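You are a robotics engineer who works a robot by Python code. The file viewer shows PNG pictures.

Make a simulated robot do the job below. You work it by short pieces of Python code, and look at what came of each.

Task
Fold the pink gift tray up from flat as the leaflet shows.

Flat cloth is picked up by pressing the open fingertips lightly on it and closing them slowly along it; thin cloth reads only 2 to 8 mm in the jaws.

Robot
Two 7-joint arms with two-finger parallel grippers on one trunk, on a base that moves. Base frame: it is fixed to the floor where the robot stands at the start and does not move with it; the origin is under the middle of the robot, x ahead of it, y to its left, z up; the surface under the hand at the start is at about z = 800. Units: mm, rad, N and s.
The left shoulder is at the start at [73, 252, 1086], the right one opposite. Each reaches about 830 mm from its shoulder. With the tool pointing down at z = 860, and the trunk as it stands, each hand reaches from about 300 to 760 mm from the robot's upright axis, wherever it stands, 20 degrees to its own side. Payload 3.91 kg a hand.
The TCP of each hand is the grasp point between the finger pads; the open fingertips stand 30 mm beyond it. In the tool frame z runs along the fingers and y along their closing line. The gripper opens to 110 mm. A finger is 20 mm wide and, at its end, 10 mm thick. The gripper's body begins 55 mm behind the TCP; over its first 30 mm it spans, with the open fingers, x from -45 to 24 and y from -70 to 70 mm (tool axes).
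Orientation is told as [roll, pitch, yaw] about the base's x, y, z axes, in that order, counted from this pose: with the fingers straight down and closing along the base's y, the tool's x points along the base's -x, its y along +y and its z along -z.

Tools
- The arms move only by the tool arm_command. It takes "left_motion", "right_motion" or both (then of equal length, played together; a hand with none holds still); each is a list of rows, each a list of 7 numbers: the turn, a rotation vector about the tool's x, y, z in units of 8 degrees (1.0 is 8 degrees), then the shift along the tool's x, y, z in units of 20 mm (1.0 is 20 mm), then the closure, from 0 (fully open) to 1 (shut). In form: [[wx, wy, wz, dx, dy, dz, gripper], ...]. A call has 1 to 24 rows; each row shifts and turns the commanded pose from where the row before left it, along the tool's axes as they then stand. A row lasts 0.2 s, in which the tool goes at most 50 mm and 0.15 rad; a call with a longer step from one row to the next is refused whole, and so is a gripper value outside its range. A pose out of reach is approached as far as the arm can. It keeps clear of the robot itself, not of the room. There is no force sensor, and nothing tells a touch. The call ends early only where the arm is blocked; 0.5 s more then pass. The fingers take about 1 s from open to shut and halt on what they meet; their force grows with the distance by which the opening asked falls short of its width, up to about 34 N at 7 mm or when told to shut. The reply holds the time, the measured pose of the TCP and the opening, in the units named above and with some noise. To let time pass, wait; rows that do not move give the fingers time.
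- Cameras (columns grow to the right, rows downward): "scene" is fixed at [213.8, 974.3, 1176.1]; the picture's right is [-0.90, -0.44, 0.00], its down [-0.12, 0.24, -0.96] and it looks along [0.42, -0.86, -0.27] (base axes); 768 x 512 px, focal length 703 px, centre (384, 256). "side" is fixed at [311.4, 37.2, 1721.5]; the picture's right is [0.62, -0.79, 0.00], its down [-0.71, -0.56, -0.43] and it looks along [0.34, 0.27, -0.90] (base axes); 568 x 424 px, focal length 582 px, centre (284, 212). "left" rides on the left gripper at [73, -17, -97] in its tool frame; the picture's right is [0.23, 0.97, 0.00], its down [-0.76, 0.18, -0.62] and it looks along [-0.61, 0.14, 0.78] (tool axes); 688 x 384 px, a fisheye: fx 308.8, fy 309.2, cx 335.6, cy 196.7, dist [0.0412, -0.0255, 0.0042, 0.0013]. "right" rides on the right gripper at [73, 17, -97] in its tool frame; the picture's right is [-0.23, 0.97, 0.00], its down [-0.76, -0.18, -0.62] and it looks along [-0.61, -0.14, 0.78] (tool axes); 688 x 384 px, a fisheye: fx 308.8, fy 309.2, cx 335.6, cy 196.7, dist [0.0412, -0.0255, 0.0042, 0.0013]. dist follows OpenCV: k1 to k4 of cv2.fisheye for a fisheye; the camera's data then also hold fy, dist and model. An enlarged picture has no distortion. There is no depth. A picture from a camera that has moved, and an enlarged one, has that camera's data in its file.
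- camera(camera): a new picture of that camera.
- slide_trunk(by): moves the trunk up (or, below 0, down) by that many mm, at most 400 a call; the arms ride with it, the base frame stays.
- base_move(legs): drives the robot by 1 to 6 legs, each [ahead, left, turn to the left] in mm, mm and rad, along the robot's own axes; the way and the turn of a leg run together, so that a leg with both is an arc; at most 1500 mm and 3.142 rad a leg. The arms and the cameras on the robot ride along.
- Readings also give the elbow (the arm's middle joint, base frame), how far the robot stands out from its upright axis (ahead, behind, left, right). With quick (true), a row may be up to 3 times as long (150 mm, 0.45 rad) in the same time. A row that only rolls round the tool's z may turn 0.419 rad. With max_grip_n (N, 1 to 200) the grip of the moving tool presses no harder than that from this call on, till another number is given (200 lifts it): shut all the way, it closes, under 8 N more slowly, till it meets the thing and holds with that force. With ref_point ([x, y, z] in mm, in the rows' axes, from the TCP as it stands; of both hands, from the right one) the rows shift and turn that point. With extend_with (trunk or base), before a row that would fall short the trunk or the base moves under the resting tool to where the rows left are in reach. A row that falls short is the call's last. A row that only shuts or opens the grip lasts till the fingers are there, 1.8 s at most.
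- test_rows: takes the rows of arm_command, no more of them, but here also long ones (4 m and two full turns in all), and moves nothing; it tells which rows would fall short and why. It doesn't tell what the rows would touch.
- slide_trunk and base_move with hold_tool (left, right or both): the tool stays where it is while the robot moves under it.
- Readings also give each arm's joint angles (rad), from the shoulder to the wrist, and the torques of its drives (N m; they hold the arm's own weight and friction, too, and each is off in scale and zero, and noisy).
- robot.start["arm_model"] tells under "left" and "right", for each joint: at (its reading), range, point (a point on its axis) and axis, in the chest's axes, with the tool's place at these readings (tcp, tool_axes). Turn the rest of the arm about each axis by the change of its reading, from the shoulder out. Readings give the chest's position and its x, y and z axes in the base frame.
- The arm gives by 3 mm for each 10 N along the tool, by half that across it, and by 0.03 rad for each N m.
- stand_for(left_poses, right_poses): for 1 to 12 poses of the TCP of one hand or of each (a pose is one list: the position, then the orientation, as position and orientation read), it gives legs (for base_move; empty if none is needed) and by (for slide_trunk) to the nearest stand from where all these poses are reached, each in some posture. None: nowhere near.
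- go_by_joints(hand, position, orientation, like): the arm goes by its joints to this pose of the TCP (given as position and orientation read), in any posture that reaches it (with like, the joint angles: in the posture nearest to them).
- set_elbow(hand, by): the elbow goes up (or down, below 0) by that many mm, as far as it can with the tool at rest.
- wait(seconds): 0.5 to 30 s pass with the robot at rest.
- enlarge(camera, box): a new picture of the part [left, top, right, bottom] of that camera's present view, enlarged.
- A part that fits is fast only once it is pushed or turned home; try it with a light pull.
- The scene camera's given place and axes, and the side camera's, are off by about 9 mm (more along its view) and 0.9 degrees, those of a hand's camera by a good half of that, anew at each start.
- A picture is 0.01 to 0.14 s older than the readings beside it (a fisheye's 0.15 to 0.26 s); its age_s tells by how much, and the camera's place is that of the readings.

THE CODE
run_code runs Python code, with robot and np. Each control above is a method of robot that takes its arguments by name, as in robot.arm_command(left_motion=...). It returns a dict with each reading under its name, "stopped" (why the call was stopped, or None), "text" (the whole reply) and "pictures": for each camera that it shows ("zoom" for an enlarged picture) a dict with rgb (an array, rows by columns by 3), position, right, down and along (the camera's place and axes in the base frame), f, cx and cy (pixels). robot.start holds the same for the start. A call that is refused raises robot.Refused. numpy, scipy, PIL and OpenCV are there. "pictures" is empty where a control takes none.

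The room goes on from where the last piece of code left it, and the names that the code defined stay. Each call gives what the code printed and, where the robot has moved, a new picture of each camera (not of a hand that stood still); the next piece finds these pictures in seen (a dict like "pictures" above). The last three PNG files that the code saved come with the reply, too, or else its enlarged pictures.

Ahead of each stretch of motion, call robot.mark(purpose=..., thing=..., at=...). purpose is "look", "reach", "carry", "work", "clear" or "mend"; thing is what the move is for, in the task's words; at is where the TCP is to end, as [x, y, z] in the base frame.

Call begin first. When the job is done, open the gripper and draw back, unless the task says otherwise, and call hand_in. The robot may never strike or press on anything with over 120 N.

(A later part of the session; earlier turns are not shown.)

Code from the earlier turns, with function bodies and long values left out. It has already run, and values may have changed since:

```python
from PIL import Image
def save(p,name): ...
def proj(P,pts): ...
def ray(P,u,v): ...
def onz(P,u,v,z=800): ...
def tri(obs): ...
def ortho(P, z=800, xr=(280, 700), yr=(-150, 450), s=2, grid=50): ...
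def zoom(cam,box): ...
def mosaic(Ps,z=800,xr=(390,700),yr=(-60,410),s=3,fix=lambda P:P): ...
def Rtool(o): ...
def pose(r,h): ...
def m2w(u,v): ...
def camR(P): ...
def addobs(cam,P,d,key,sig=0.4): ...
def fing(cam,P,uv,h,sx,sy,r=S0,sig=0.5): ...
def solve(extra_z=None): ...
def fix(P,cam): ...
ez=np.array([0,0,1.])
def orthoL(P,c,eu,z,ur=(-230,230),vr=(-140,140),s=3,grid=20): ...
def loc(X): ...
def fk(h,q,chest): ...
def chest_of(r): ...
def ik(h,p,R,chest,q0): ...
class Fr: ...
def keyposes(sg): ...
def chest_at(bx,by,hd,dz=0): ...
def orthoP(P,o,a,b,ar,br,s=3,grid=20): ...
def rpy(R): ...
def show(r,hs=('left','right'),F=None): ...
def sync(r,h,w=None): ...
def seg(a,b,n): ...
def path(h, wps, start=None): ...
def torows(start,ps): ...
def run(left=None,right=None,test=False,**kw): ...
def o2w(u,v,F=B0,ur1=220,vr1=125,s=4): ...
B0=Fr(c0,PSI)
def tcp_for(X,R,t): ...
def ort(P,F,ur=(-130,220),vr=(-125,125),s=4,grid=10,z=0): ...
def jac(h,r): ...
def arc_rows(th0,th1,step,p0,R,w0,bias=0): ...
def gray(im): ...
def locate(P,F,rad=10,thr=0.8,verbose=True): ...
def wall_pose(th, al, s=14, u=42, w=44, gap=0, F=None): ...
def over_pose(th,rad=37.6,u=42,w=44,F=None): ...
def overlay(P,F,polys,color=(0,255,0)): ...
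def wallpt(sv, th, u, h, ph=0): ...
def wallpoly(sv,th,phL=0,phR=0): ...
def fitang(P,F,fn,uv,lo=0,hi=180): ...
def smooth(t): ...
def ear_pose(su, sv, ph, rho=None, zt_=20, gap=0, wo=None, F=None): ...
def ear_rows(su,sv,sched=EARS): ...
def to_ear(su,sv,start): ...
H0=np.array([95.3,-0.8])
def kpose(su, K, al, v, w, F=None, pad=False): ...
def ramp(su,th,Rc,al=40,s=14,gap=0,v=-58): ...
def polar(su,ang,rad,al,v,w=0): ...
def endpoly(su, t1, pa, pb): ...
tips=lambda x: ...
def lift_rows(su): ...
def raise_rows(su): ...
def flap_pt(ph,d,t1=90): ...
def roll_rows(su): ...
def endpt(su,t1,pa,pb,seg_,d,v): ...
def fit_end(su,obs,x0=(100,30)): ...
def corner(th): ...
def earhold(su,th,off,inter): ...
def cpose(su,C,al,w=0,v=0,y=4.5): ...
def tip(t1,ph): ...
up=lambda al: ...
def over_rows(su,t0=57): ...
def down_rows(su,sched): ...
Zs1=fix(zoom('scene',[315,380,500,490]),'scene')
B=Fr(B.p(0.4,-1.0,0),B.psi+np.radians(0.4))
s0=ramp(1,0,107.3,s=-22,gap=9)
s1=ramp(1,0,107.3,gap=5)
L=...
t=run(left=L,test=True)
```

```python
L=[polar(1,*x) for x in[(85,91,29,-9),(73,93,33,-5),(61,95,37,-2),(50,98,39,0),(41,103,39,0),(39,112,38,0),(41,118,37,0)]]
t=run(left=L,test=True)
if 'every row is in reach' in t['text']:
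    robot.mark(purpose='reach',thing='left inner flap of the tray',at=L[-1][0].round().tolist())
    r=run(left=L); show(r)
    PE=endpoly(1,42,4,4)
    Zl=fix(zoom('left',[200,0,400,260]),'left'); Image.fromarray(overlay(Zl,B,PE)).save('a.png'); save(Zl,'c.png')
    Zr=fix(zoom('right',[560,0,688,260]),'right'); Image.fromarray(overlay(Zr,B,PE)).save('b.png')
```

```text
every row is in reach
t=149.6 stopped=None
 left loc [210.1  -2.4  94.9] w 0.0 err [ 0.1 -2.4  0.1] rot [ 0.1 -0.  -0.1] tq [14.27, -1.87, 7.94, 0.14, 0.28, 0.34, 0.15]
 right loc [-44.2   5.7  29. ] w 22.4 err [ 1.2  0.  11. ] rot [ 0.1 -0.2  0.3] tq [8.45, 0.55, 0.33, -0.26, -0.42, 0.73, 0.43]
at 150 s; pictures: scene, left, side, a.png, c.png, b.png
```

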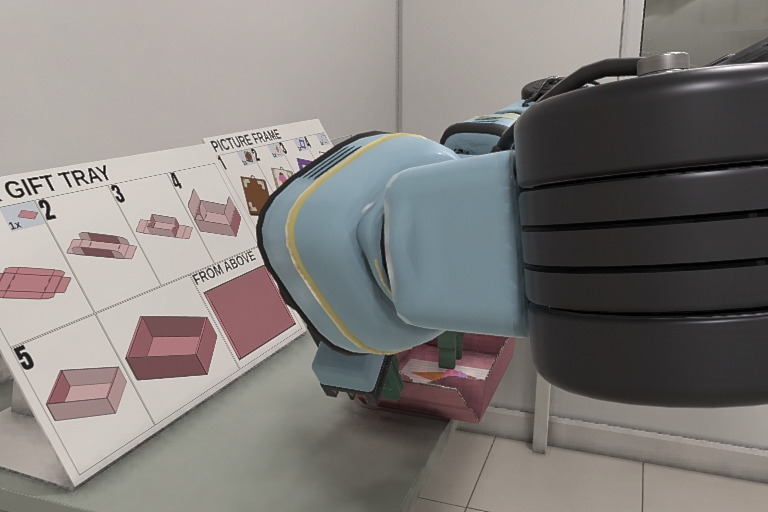

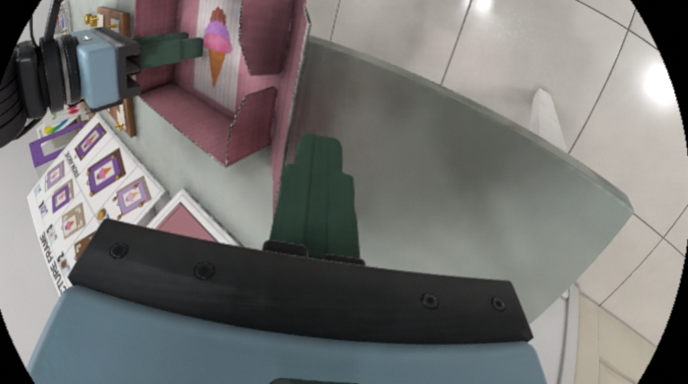

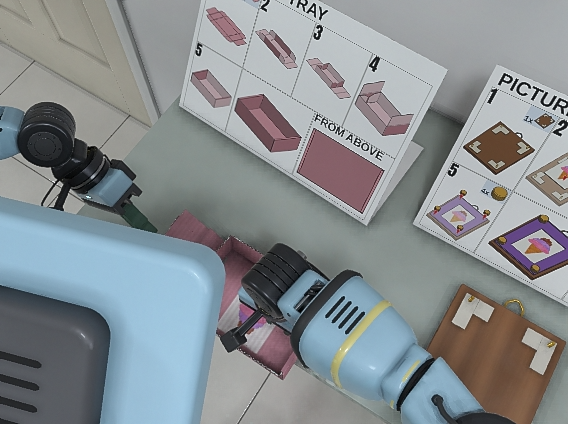

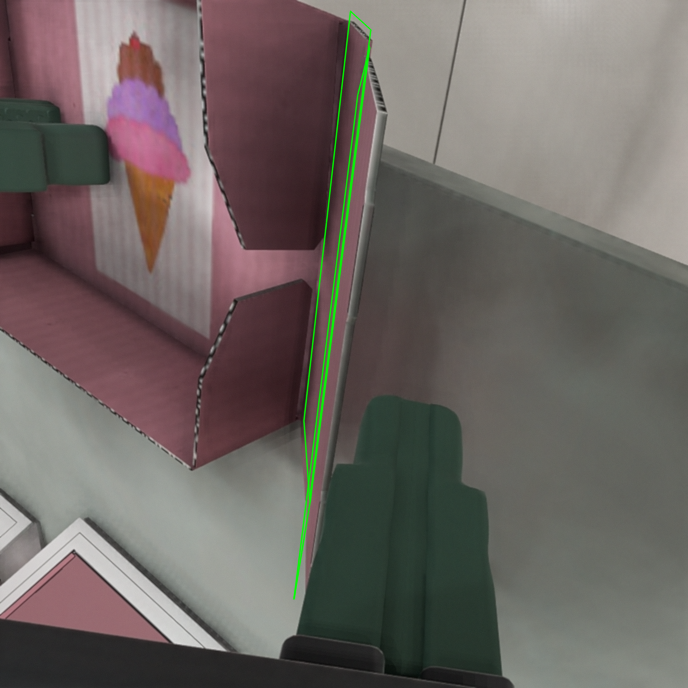

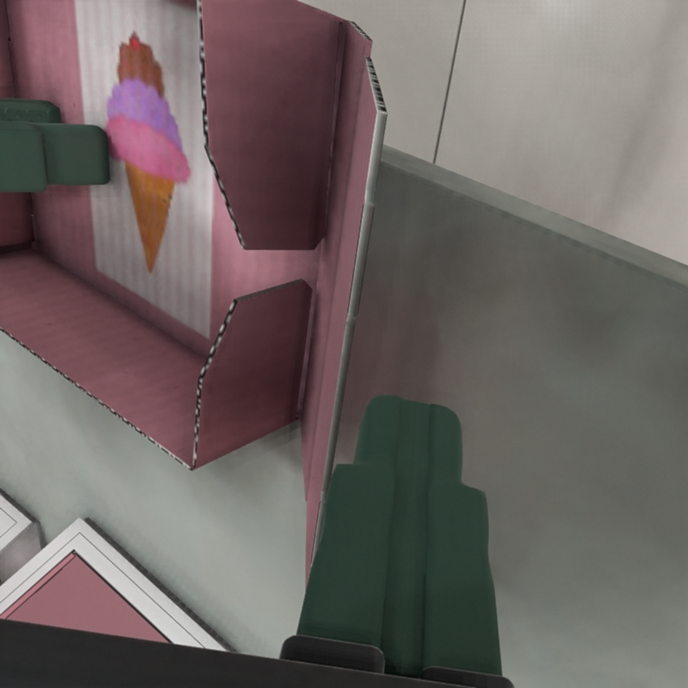

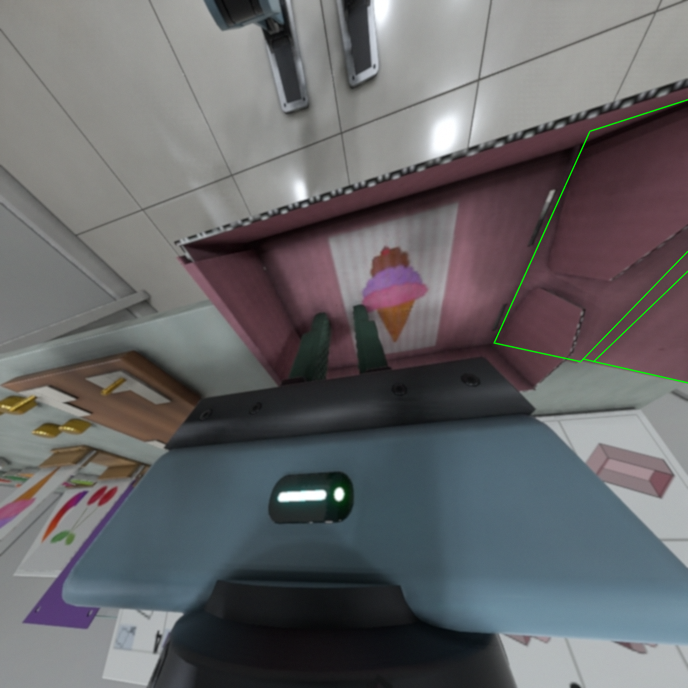

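```python
x=fit_end(1,[(Zl,(0,52,-66.7),(368,42)),(Zl,(2,0,-63.7),(370,59)),(Zl,(2,50,-60.5),(383,111)),(Zl,(2,51,-23.5),(351,320)),(Zl,(0,0,-66.7),(351,22))],(42,5))
Zsi=fix(zoom('side',[140,195,240,270]),'side'); Image.fromarray(overlay(Zsi,B,endpoly(1,x[0],x[1]/2,x[1]/2))).save('a.png'); save(Zsi,'b.png')
print(tip(*x))
```

```text
t1,phi [41.6  3.8] [  4. -12.   2. -11.   1. -10.   3.  -9.  -1. -11.]
[172.81582867  72.58603083]
at 150 s; pictures: a.png, b.png
```

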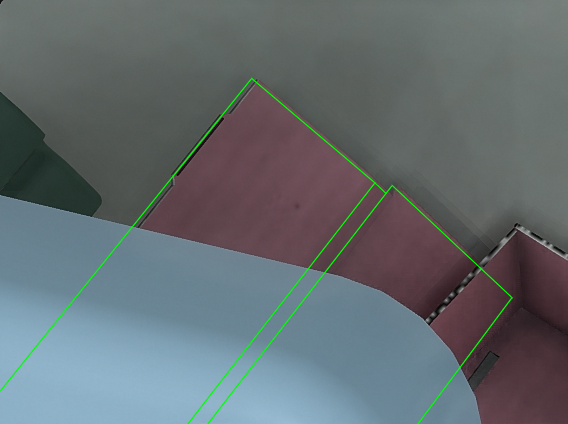

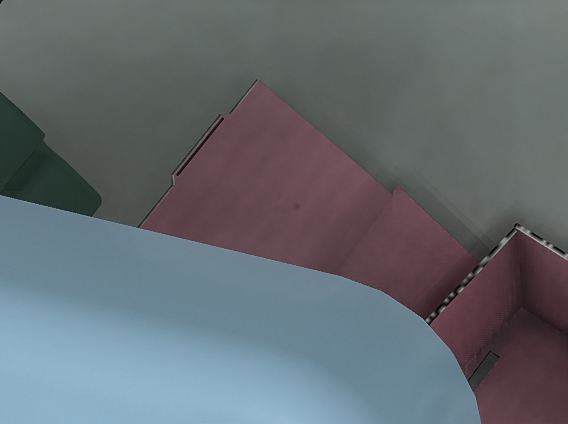

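```python
pc=lambda ang,rad:H0+rad*np.array([np.cos(np.radians(ang)),np.sin(np.radians(ang))])
L=[cpose(1,pc(42,115),39),cpose(1,pc(43.5,111),41),cpose(1,pc(43.6,107.5),41),cpose(1,pc(44,104.7),41),cpose(1,pc(47,103.4),39),cpose(1,pc(52,101.8),35),cpose(1,pc(58,99.7),31)]
L2=[cpose(1,tip(t,p),al) for t,p,al in[(40,48,27),(44,54,23),(48,60,20),(52,66,17),(57,71,14)]]
t=run(left=L+L2,test=True)
if 'every row is in reach' in t['text']:
    robot.mark(purpose='work',thing='left inner flap of the tray',at=L2[-1][0].round().tolist())
    r=run(left=L); show(r)
    PE=endpoly(1,37,20,20)
    Zl=fix(zoom('left',[230,0,430,260]),'left'); Image.fromarray(overlay(Zl,B,PE)).save('a.png'); save(Zl,'c.png')
```

```text
every row is in reach
t=151.6 stopped=None
 left loc [167.7  -1.2 107.9] w 0.0 err [ 0.2 -1.2  0.8] rot [ 0.1 -0.3  0.1] tq [13.57, -2.58, 6.45, 1.01, 0.33, 0.09, 0.11]
 right loc [-44.2   5.7  29. ] w 22.4 err [ 1.2  0.  11. ] rot [ 0.1 -0.2  0.3] tq [8.04, 0.68, 0.59, -0.46, -0.53, 0.85, 0.39]
at 152 s; pictures: scene, left, side, a.png, c.png
```

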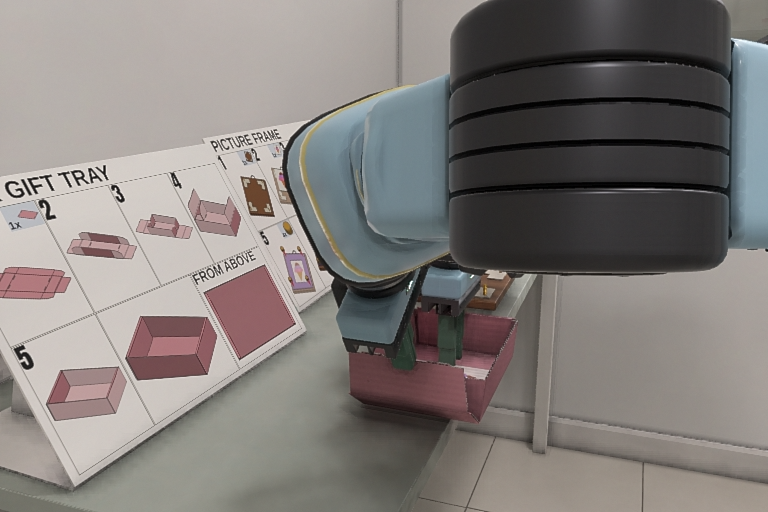

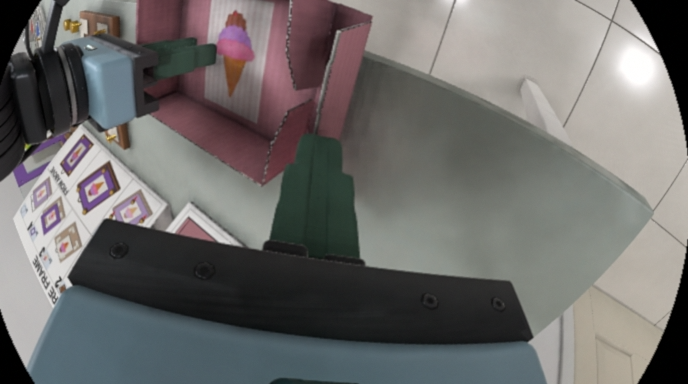

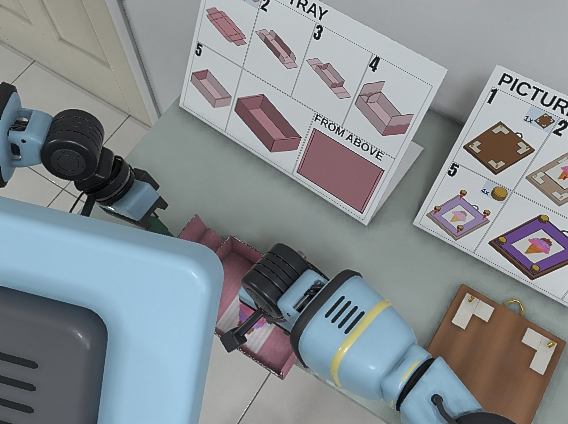

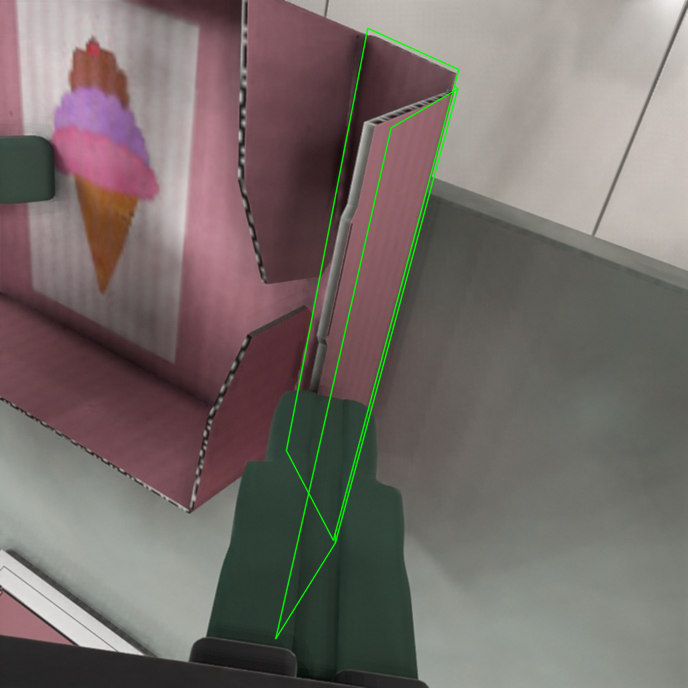

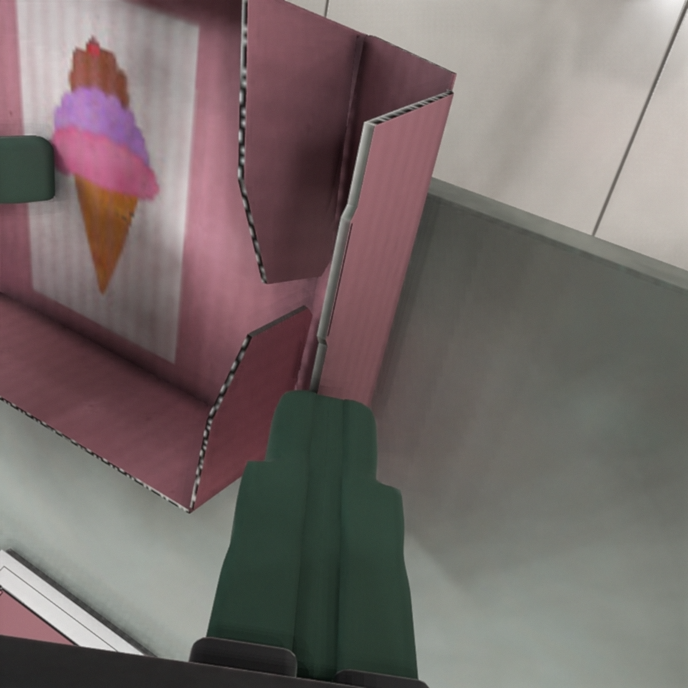

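```python
L=L2+over_rows(1)
t=run(left=L,test=True)
if 'every row is in reach' in t['text']:
    robot.mark(purpose='work',thing='left inner flap of the tray',at=L[-1][0].round().tolist())
    r=run(left=L); show(r)
    PE=endpoly(1,87,45,45)
    Zl=fix(zoom('left',[200,0,440,260]),'left'); Image.fromarray(overlay(Zl,B,PE)).save('a.png'); save(Zl,'c.png')
    Zsc=fix(zoom('scene',[335,300,535,440]),'scene'); Image.fromarray(overlay(Zsc,B,PE)).save('b.png')
```

```text
every row is in reach
t=154.4 stopped=None
 left loc [79.9 -1.  83.7] w 54.1 err [-0.1 -1.   0.8] rot [0.2 0.1 0.3] tq [16.31, -0.21, 6.57, -1.26, -0.14, 0.2, 0.12]
 right loc [-44.1   5.8  29. ] w 22.4 err [ 1.3  0.1 11. ] rot [ 0.2 -0.2  0.4] tq [8.09, 0.62, 0.21, -0.32, -0.43, 0.62, 0.38]
at 154 s; pictures: scene, left, side, a.png, c.png, b.png
```

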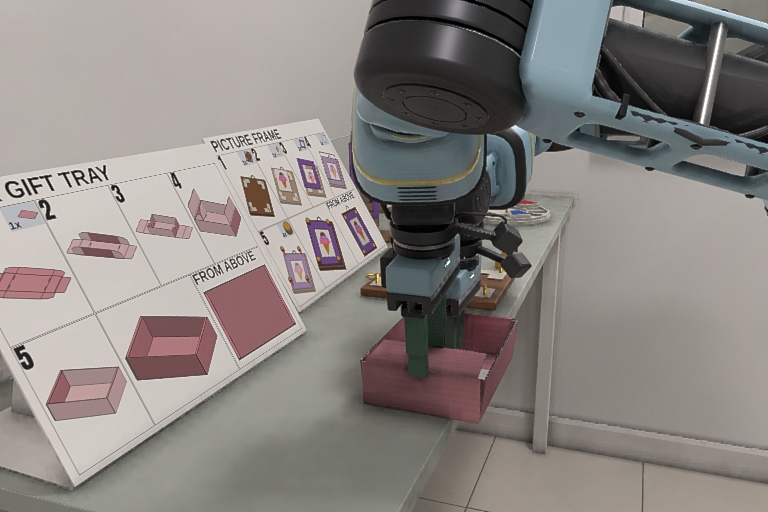

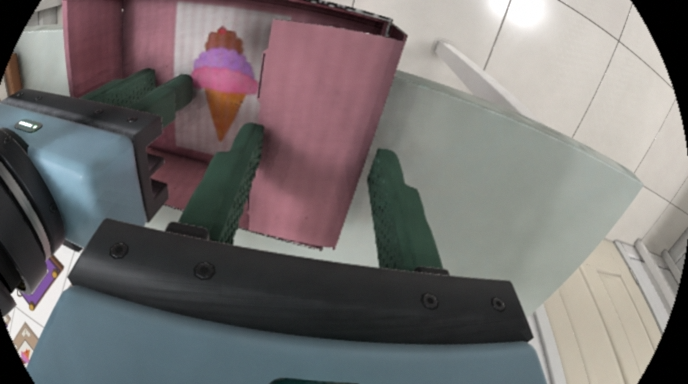

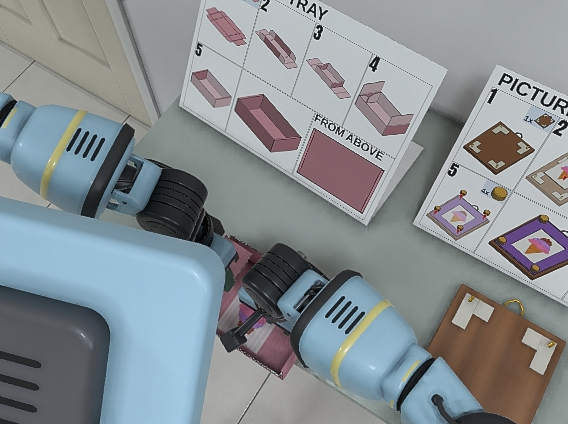

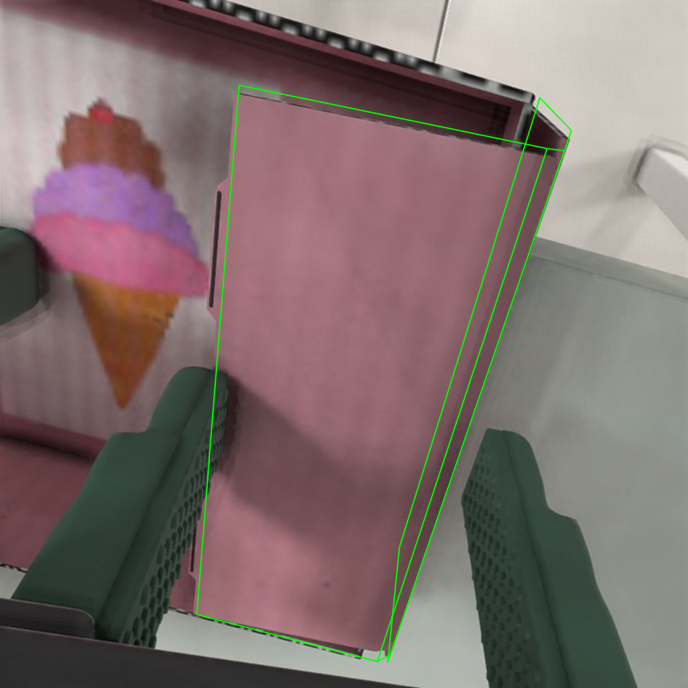

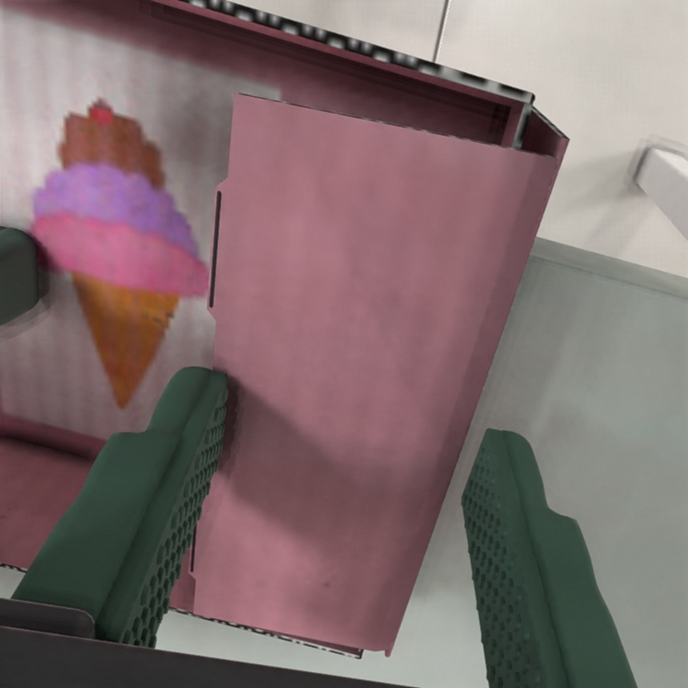

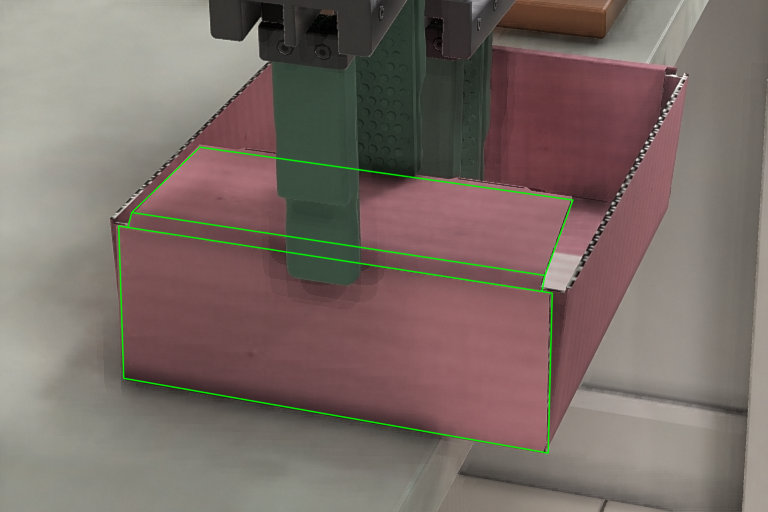

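```python
D=[(96,45,7,1.2),(105,43.5,6,0.5),(115,42.5,5,0.5),(125,42,4,0.5),(135,41.5,3,0.6),(145,41,2,0.6),(154,41,1,0.5),(162,41,0,0.4)]
L=down_rows(1,D); print([B.l(x[0]).round(1).tolist()+[round(x[2],1)] for x in L])
finL=(B.p(92.7,0,45),B.R(0),0)
L+=[(B.p(89.3,0,43.6),B.R(0),12.5),(B.p(92,0,44.5),B.R(0),4),finL,finL,finL]
t=run(left=L,test=True)
if 'every row is in reach' in t['text']:
    robot.mark(purpose='work',thing='left inner flap of the tray',at=finL[0].round().tolist())
    r=run(left=L,max_grip_n=34); show(r)
    save(zoom('left',[250,0,400,200]),'a.png')
    save(zoom('right',[520,0,660,230]),'b.png')
    save(zoom('scene',[335,300,535,440]),'c.png')
```

```text
[[76.1, -0.0, 77.8, np.float64(49.5)], [76.3, -0.0, 71.6, np.float64(46.4)], [77.3, -0.0, 65.0, np.float64(43.3)], [78.7, -0.0, 59.0, np.float64(39.5)], [80.6, 0.0, 53.7, np.float64(34.9)], [82.8, -0.0, 49.3, np.float64(29.3)], [84.9, 0.0, 45.8, np.float64(23.9)], [86.9, -0.0, 43.4, np.float64(18.6)]]
every row is in reach
t=161.8 stopped=None
 left loc [92.5  0.5 44.4] w 6.5 err [-0.2  0.5 -0.6] rot [0.1 0.  0.1] tq [16.9, -0.83, 7.72, -0.23, 0.35, 0.59, 0.08]
 right loc [-44.2   5.9  29. ] w 22.4 err [ 1.2  0.2 11. ] rot [ 0.1 -0.2  0.4] tq [7.38, 0.29, 0.9, -0.7, -0.47, 0.81, 0.46]
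at 162 s; pictures: scene, left, side, a.png, b.png, c.png
```

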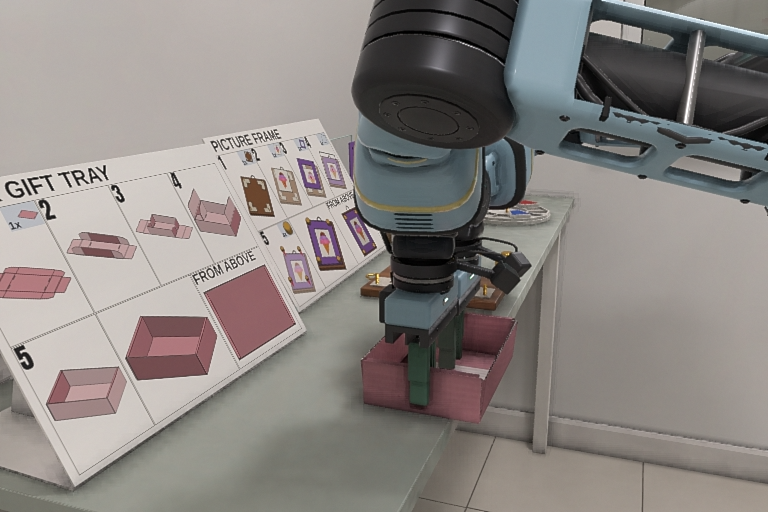

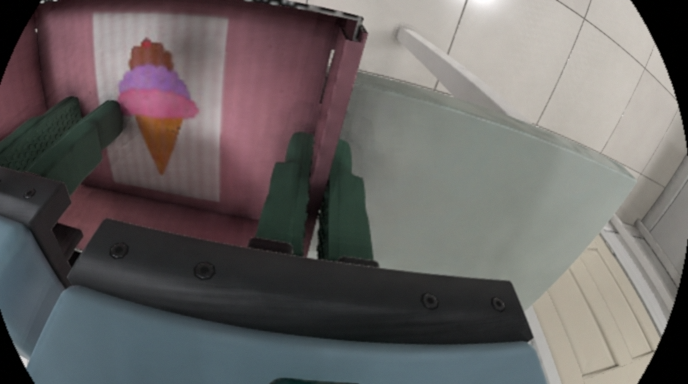

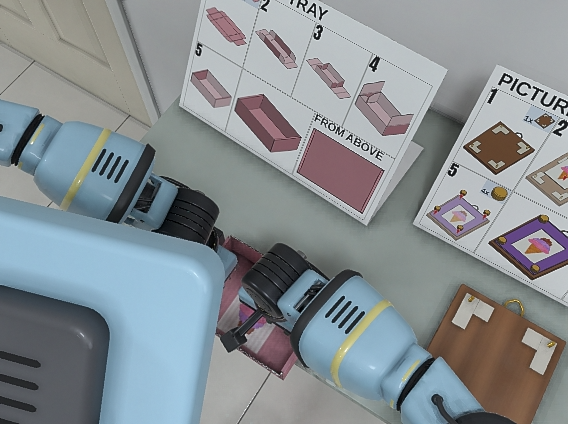

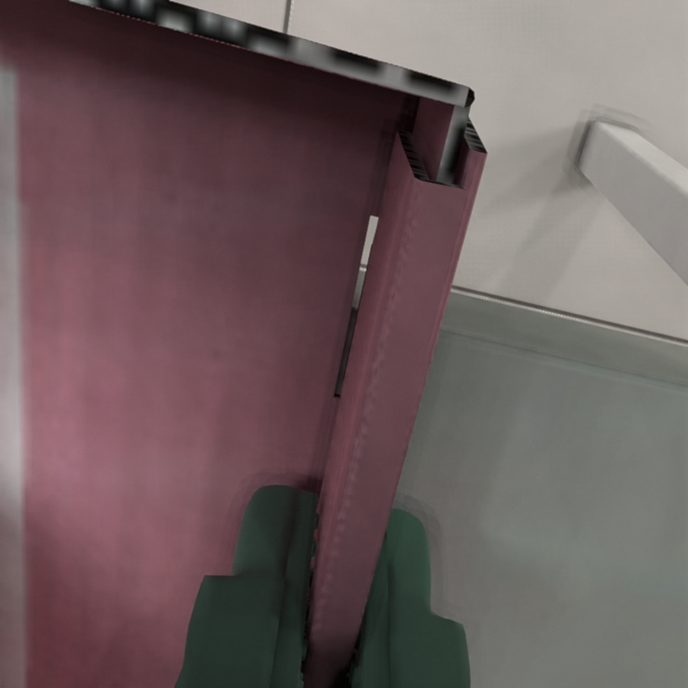

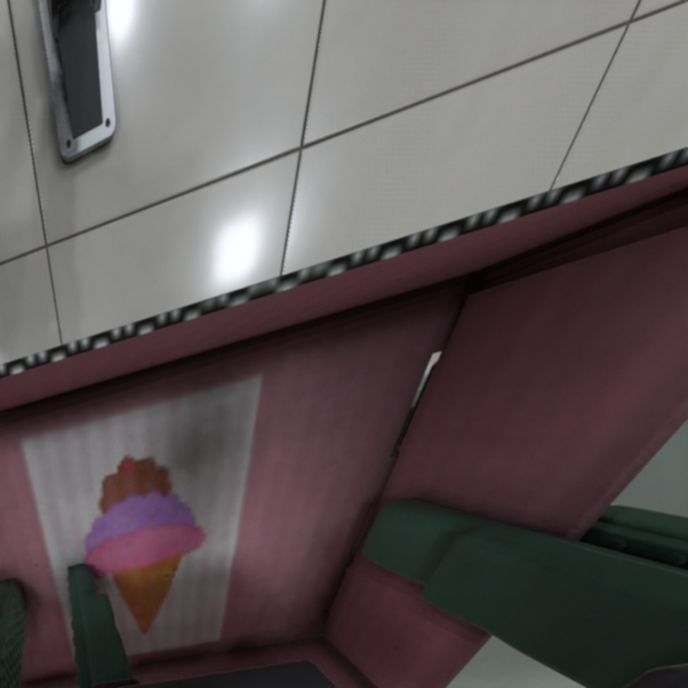

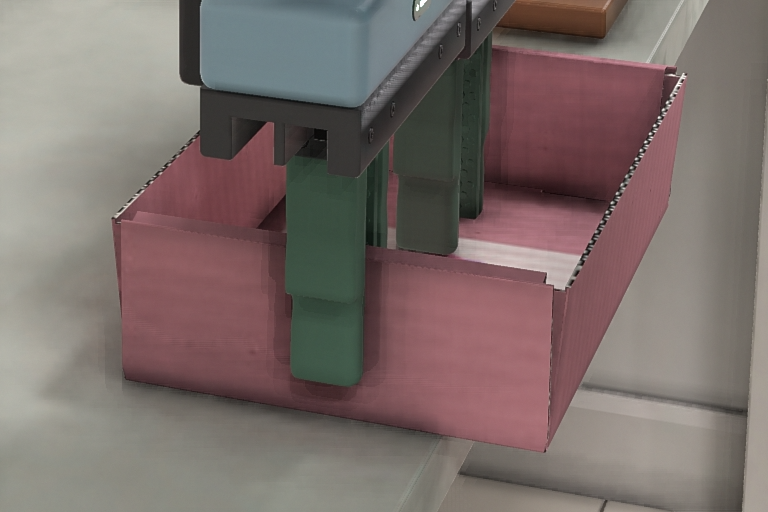

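```python
f3=(B.p(92.7,0,37.5),B.R(0),0)
r=run(left=seg(finL,f3,4),max_grip_n=8); show(r)
save(zoom('right',[530,30,630,200]),'a.png')
robot.mark(purpose='clear',thing='left inner flap of the tray',at=B.p(92.7,0,42).round().tolist())
r=run(left=[(f3[0]+1*ez,f3[1],10),(f3[0]+3*ez,f3[1],16),(f3[0]+5*ez,f3[1],22),(f3[0]+6*ez,f3[1],22)],max_grip_n=20); show(r)
save(zoom('right',[530,30,630,200]),'b.png')
save(zoom('left',[230,0,420,260]),'c.png')
```

```text
t=162.9 stopped=None
 left loc [93.   0.2 41.9] w 6.4 err [0.3 0.2 4.4] rot [ 0.2 -0.1  0.1] tq [12.56, -1.61, 5.21, 0.12, 0.06, 1.16, 0.08]
 right loc [-44.2   5.9  29. ] w 22.4 err [ 1.2  0.2 11. ] rot [ 0.1 -0.2  0.4] tq [7.94, -0.5, 1.06, 0.49, -0.17, 0.66, 0.46]
t=164.1 stopped=None
 left loc [91.6 -1.7 43.4] w 21.7 err [-1.1 -1.7 -0.1] rot [0.1 0.1 0.1] tq [17.56, 1.1, 6.54, -1.08, -0.07, -0.22, 0.08]
 right loc [-44.1   5.9  29. ] w 22.4 err [ 1.3  0.2 11. ] rot [ 0.2 -0.2  0.4] tq [7.55, 0.49, 0.83, -0.22, -0.38, 0.66, 0.37]
at 164 s; pictures: scene, left, side, a.png, b.png, c.png
```

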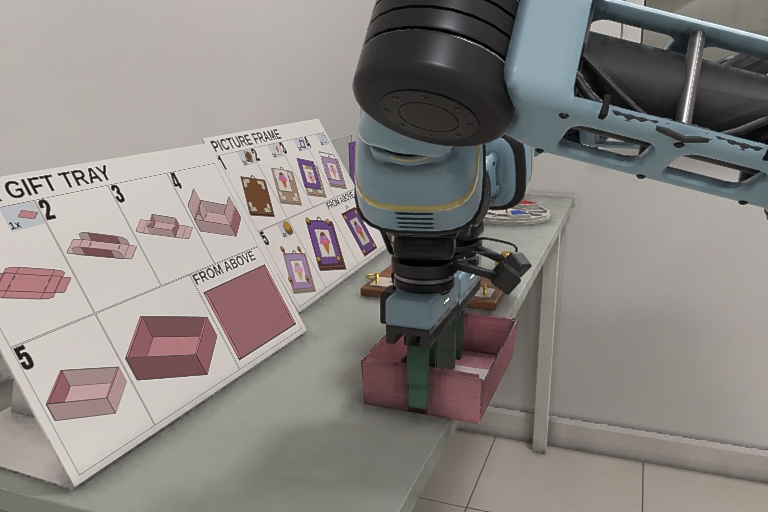

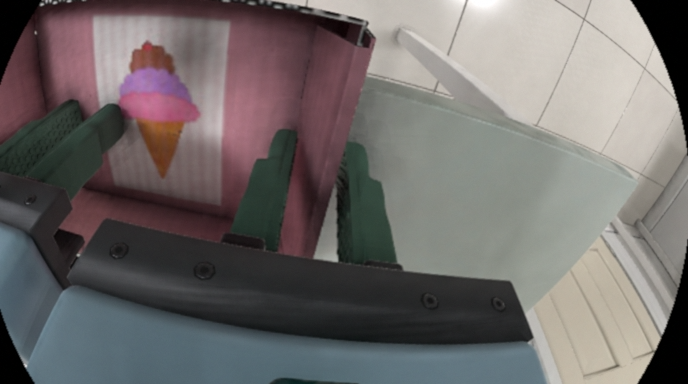

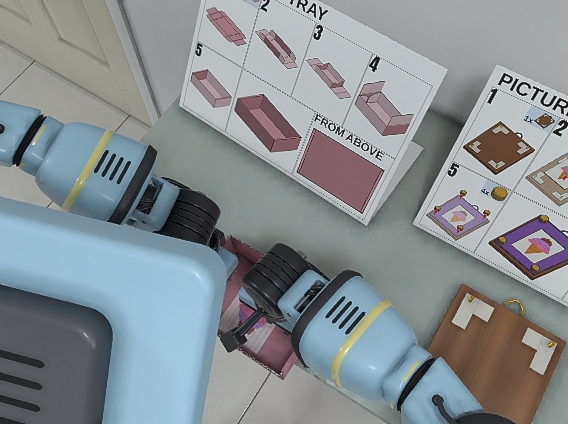

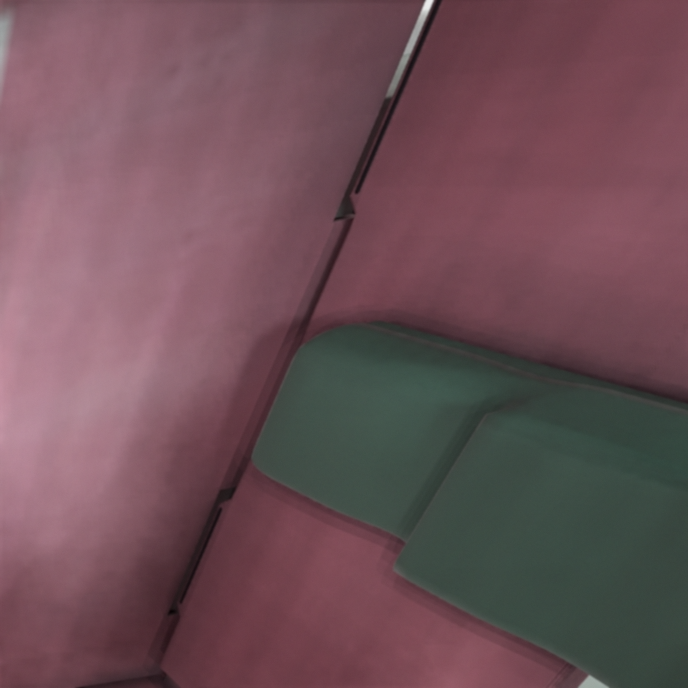

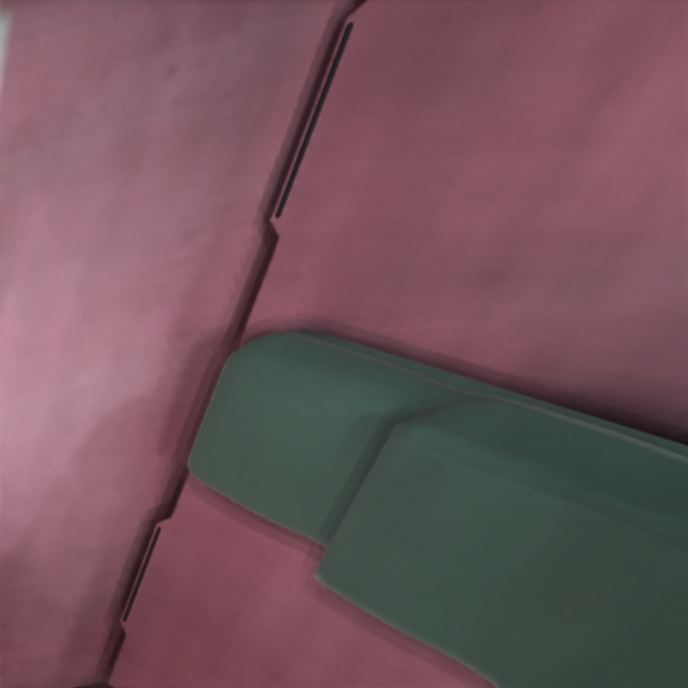

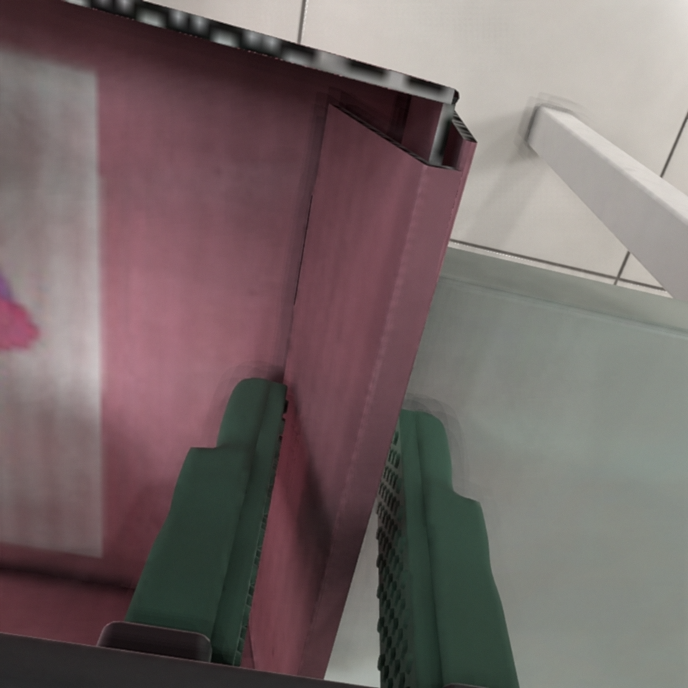

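```python
fa=(B.p(92.9,0,43.5),B.R(0),0)
robot.mark(purpose='mend',thing='left inner flap of the tray',at=B.p(92.9,0,41).round().tolist())
r=run(left=[fa,fa],max_grip_n=30); show(r,['left'])
if r['left_grip_width']<7.5:
    f3=(B.p(92.9,0,32.5),B.R(0),0)
    r=run(left=seg(fa,f3,6)+[f3],max_grip_n=8); show(r)
save(zoom('right',[530,30,630,200]),'a.png')
save(zoom('scene',[345,330,505,437]),'b.png')
save(zoom('left',[250,0,400,200]),'c.png')
```

```text
t=165.3 stopped=None
 left loc [94.5 -0.8 44. ] w 5.5 err [ 1.6 -0.8  0.5] rot [ 0.3 -0.   0.1] tq [17.44, -0.85, 7.25, -1.33, -0.1, 0.56, 0.07]
t=166.8 stopped=None
 left loc [93.1 -1.1 39. ] w 6.6 err [ 0.2 -1.1  6.5] rot [ 0.6 -0.2  0.1] tq [11.82, -1.54, 5.0, 0.13, 0.06, 1.43, 0.07]
 right loc [-44.1   5.9  29. ] w 22.4 err [ 1.3  0.2 11. ] rot [ 0.1 -0.2  0.4] tq [7.32, -0.66, 0.94, 0.97, -0.03, 0.68, 0.38]
at 167 s; pictures: scene, left, side, a.png, b.png, c.png
```

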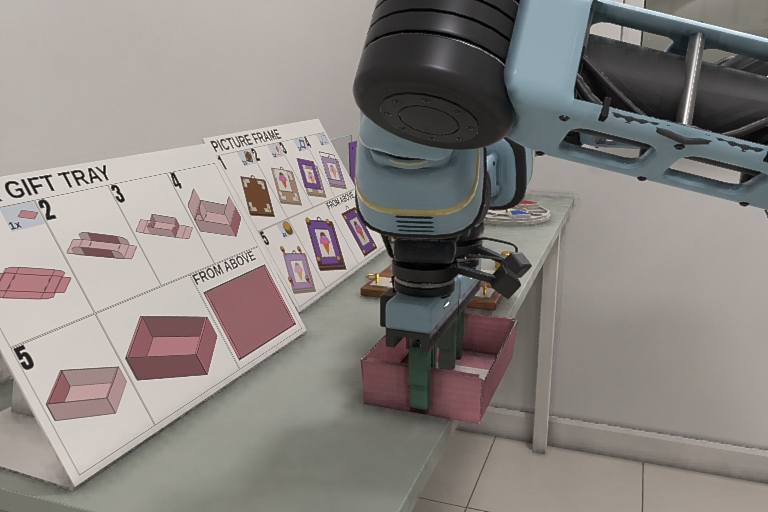

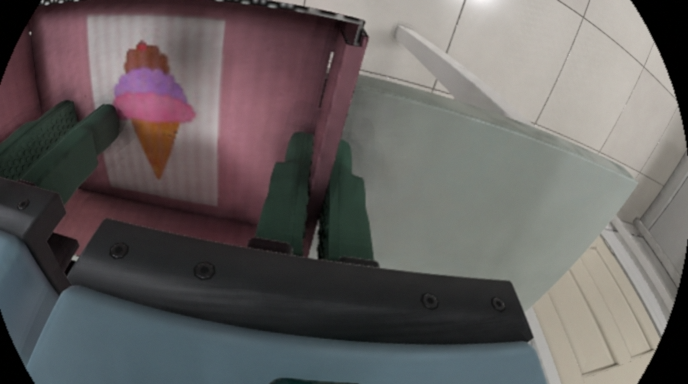

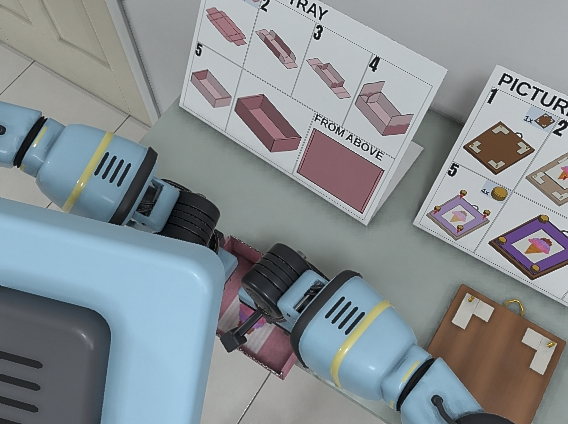

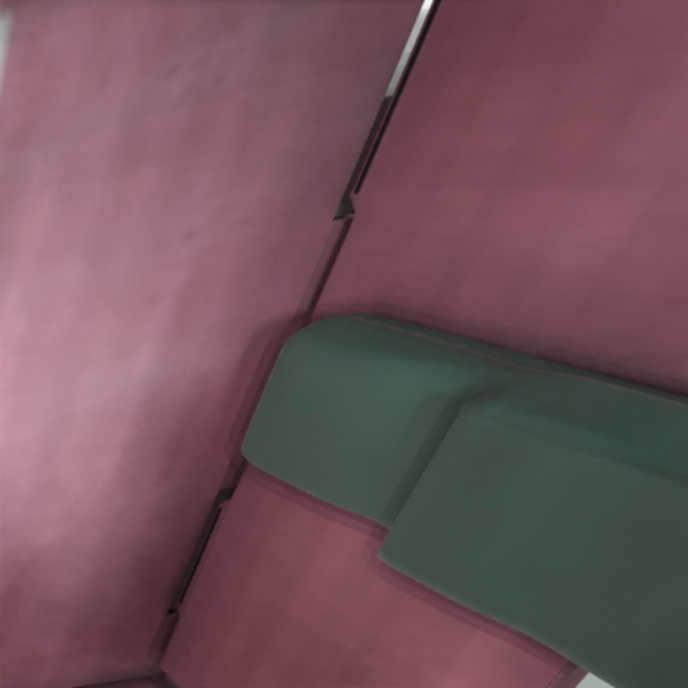

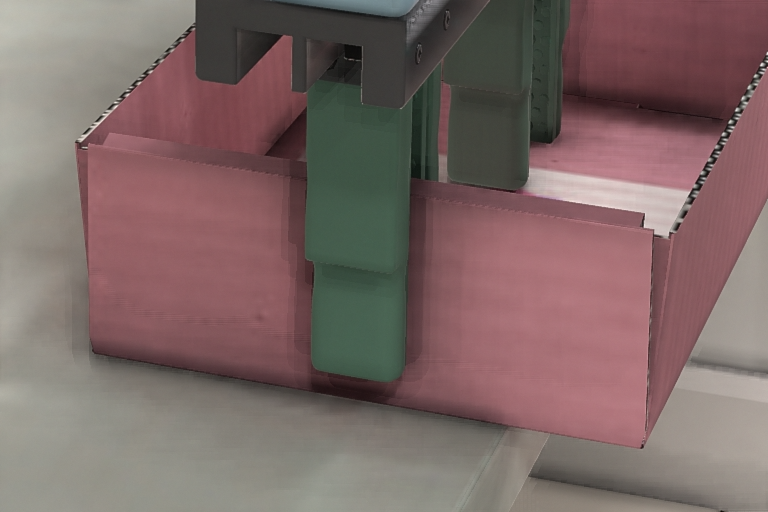

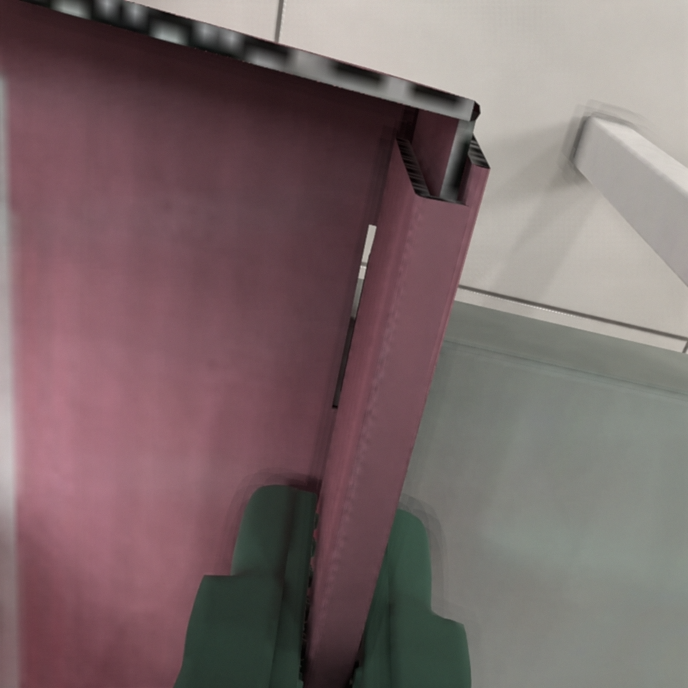

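```python
Pr=fix(robot.camera(camera='right')['pictures']['right'],'right')
def zoom_at(cam,P,X,half):
    uv=proj(P,X); H,W=P['rgb'].shape[:2]
    box=[max(0,uv[0]-half),max(0,uv[1]-half),min(W,uv[0]+half),min(H,uv[1]+half)]
    return fix(zoom(cam,box),cam)
Za_=zoom_at('right',Pr,B.p(91,-28,0),32); save(Za_,'a.png')
Zb_=zoom_at('right',Pr,B.p(-91,-35,0),40); save(Zb_,'b.png')
Pl=fix(robot.camera(camera='left')['pictures']['left'],'left')
Zc_=zoom_at('left',Pl,B.p(92,-55,35),45); save(Zc_,'c.png')
```

```text
at 167 s; pictures: a.png, b.png, c.png
```

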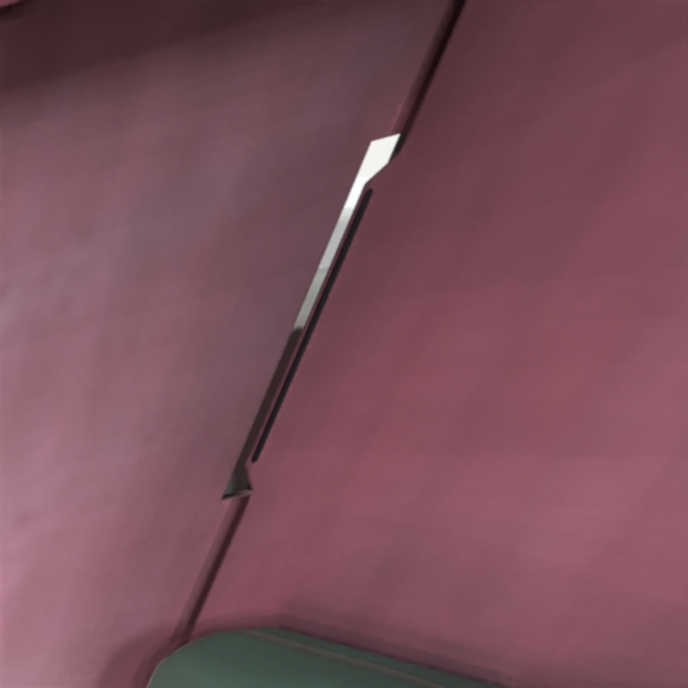

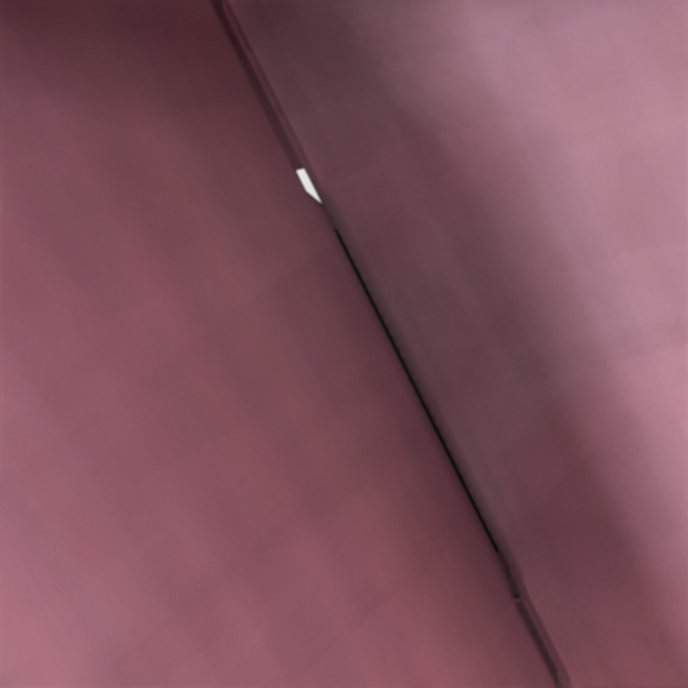

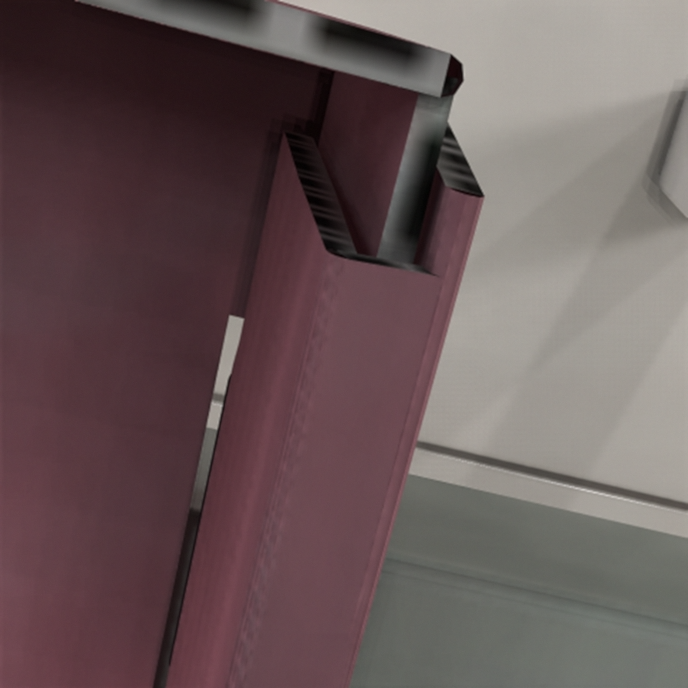

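```python
fl=lambda P,u,v:B.l(onz(P,u,v,B.c[2]))
print('right cam',B.l(Za_['position']).round(1),'slot edge',fl(Za_,372,141).round(2),fl(Za_,223,498).round(2),'tab bottom',fl(Za_,366,183).round(2),fl(Za_,243,462).round(2),'line',fl(Za_,370,190).round(2),fl(Za_,255,460).round(2),'flap edge',fl(Za_,396,152).round(2),fl(Za_,250,492).round(2))
print('left cam',B.l(Zc_['position']).round(1),'slot edge',fl(Zc_,229,316).round(2),fl(Zc_,191,510).round(2),'flap/tab',fl(Zc_,244,317).round(2),fl(Zc_,229,378).round(2),fl(Zc_,203,510).round(2))
print('right end: slot edge',fl(Zb_,304,169).round(2),fl(Zb_,519,598).round(2),'flap edge',fl(Zb_,296,170).round(2),fl(Zb_,306,192).round(2),'line',fl(Zb_,336,228).round(2),fl(Zb_,499,550).round(2))
```

```text
right cam [-26.4 -63.  124.9] slot edge [ 89.85 -47.06   0.  ] [ 89.98 -19.33   0.  ] tab bottom [ 90.87 -44.03   0.  ] [ 90.46 -22.47   0.  ] line [ 91.48 -43.41   0.  ] [ 91.57 -22.4    0.  ] flap edge [ 92.31 -45.77   0.  ] [ 92.46 -19.31   0.  ]
left cam [ 81.5 -78.2 135.9] slot edge [ 87.85 -48.71   0.  ] [ 87.98 -36.11   0.  ] flap/tab [ 88.81 -48.87   0.  ] [ 88.67 -45.03   0.  ] [ 88.78 -36.29   0.  ]
right end: slot edge [-89.19 -46.91   0.  ] [-89.24 -19.03   0.  ] flap edge [-89.68 -46.96   0.  ] [-89.75 -45.72   0.  ] line [-89.05 -43.47   0.  ] [-88.97 -22.49   0.  ]
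at 167 s; pictures: none, as the robot has not moved
```

```python
f4=(B.p(92.9,0,18),B.R(0),0)
robot.mark(purpose='work',thing='left inner flap of the tray',at=B.p(92.9,0,35).round().tolist())
r=run(left=seg(f3,f4,6)+[f4],max_grip_n=20); show(r)
Za_=zoom_at('right',Pr,B.p(91,-28,0),32); save(Za_,'a.png')
Pl=fix(robot.camera(camera='left')['pictures']['left'],'left')
Zc_=zoom_at('left',Pl,B.p(92,-55,35),45); save(Zc_,'c.png')
save(zoom('scene',[345,330,505,437]),'b.png')
```

```text
t=168.3 stopped=None
 left loc [92.4  0.  31.7] w 6.6 err [-0.5  0.  13.7] rot [ 0.5 -0.5  0.1] tq [6.39, -2.97, 2.25, -0.1, -0.26, 2.48, 0.12]
 right loc [-44.1   5.8  29. ] w 22.4 err [ 1.3  0.1 11. ] rot [-0.  -0.5  0.4] tq [7.67, -0.4, 1.55, 1.88, 0.45, 0.67, 0.42]
at 168 s; pictures: scene, left, side, a.png, c.png, b.png
```

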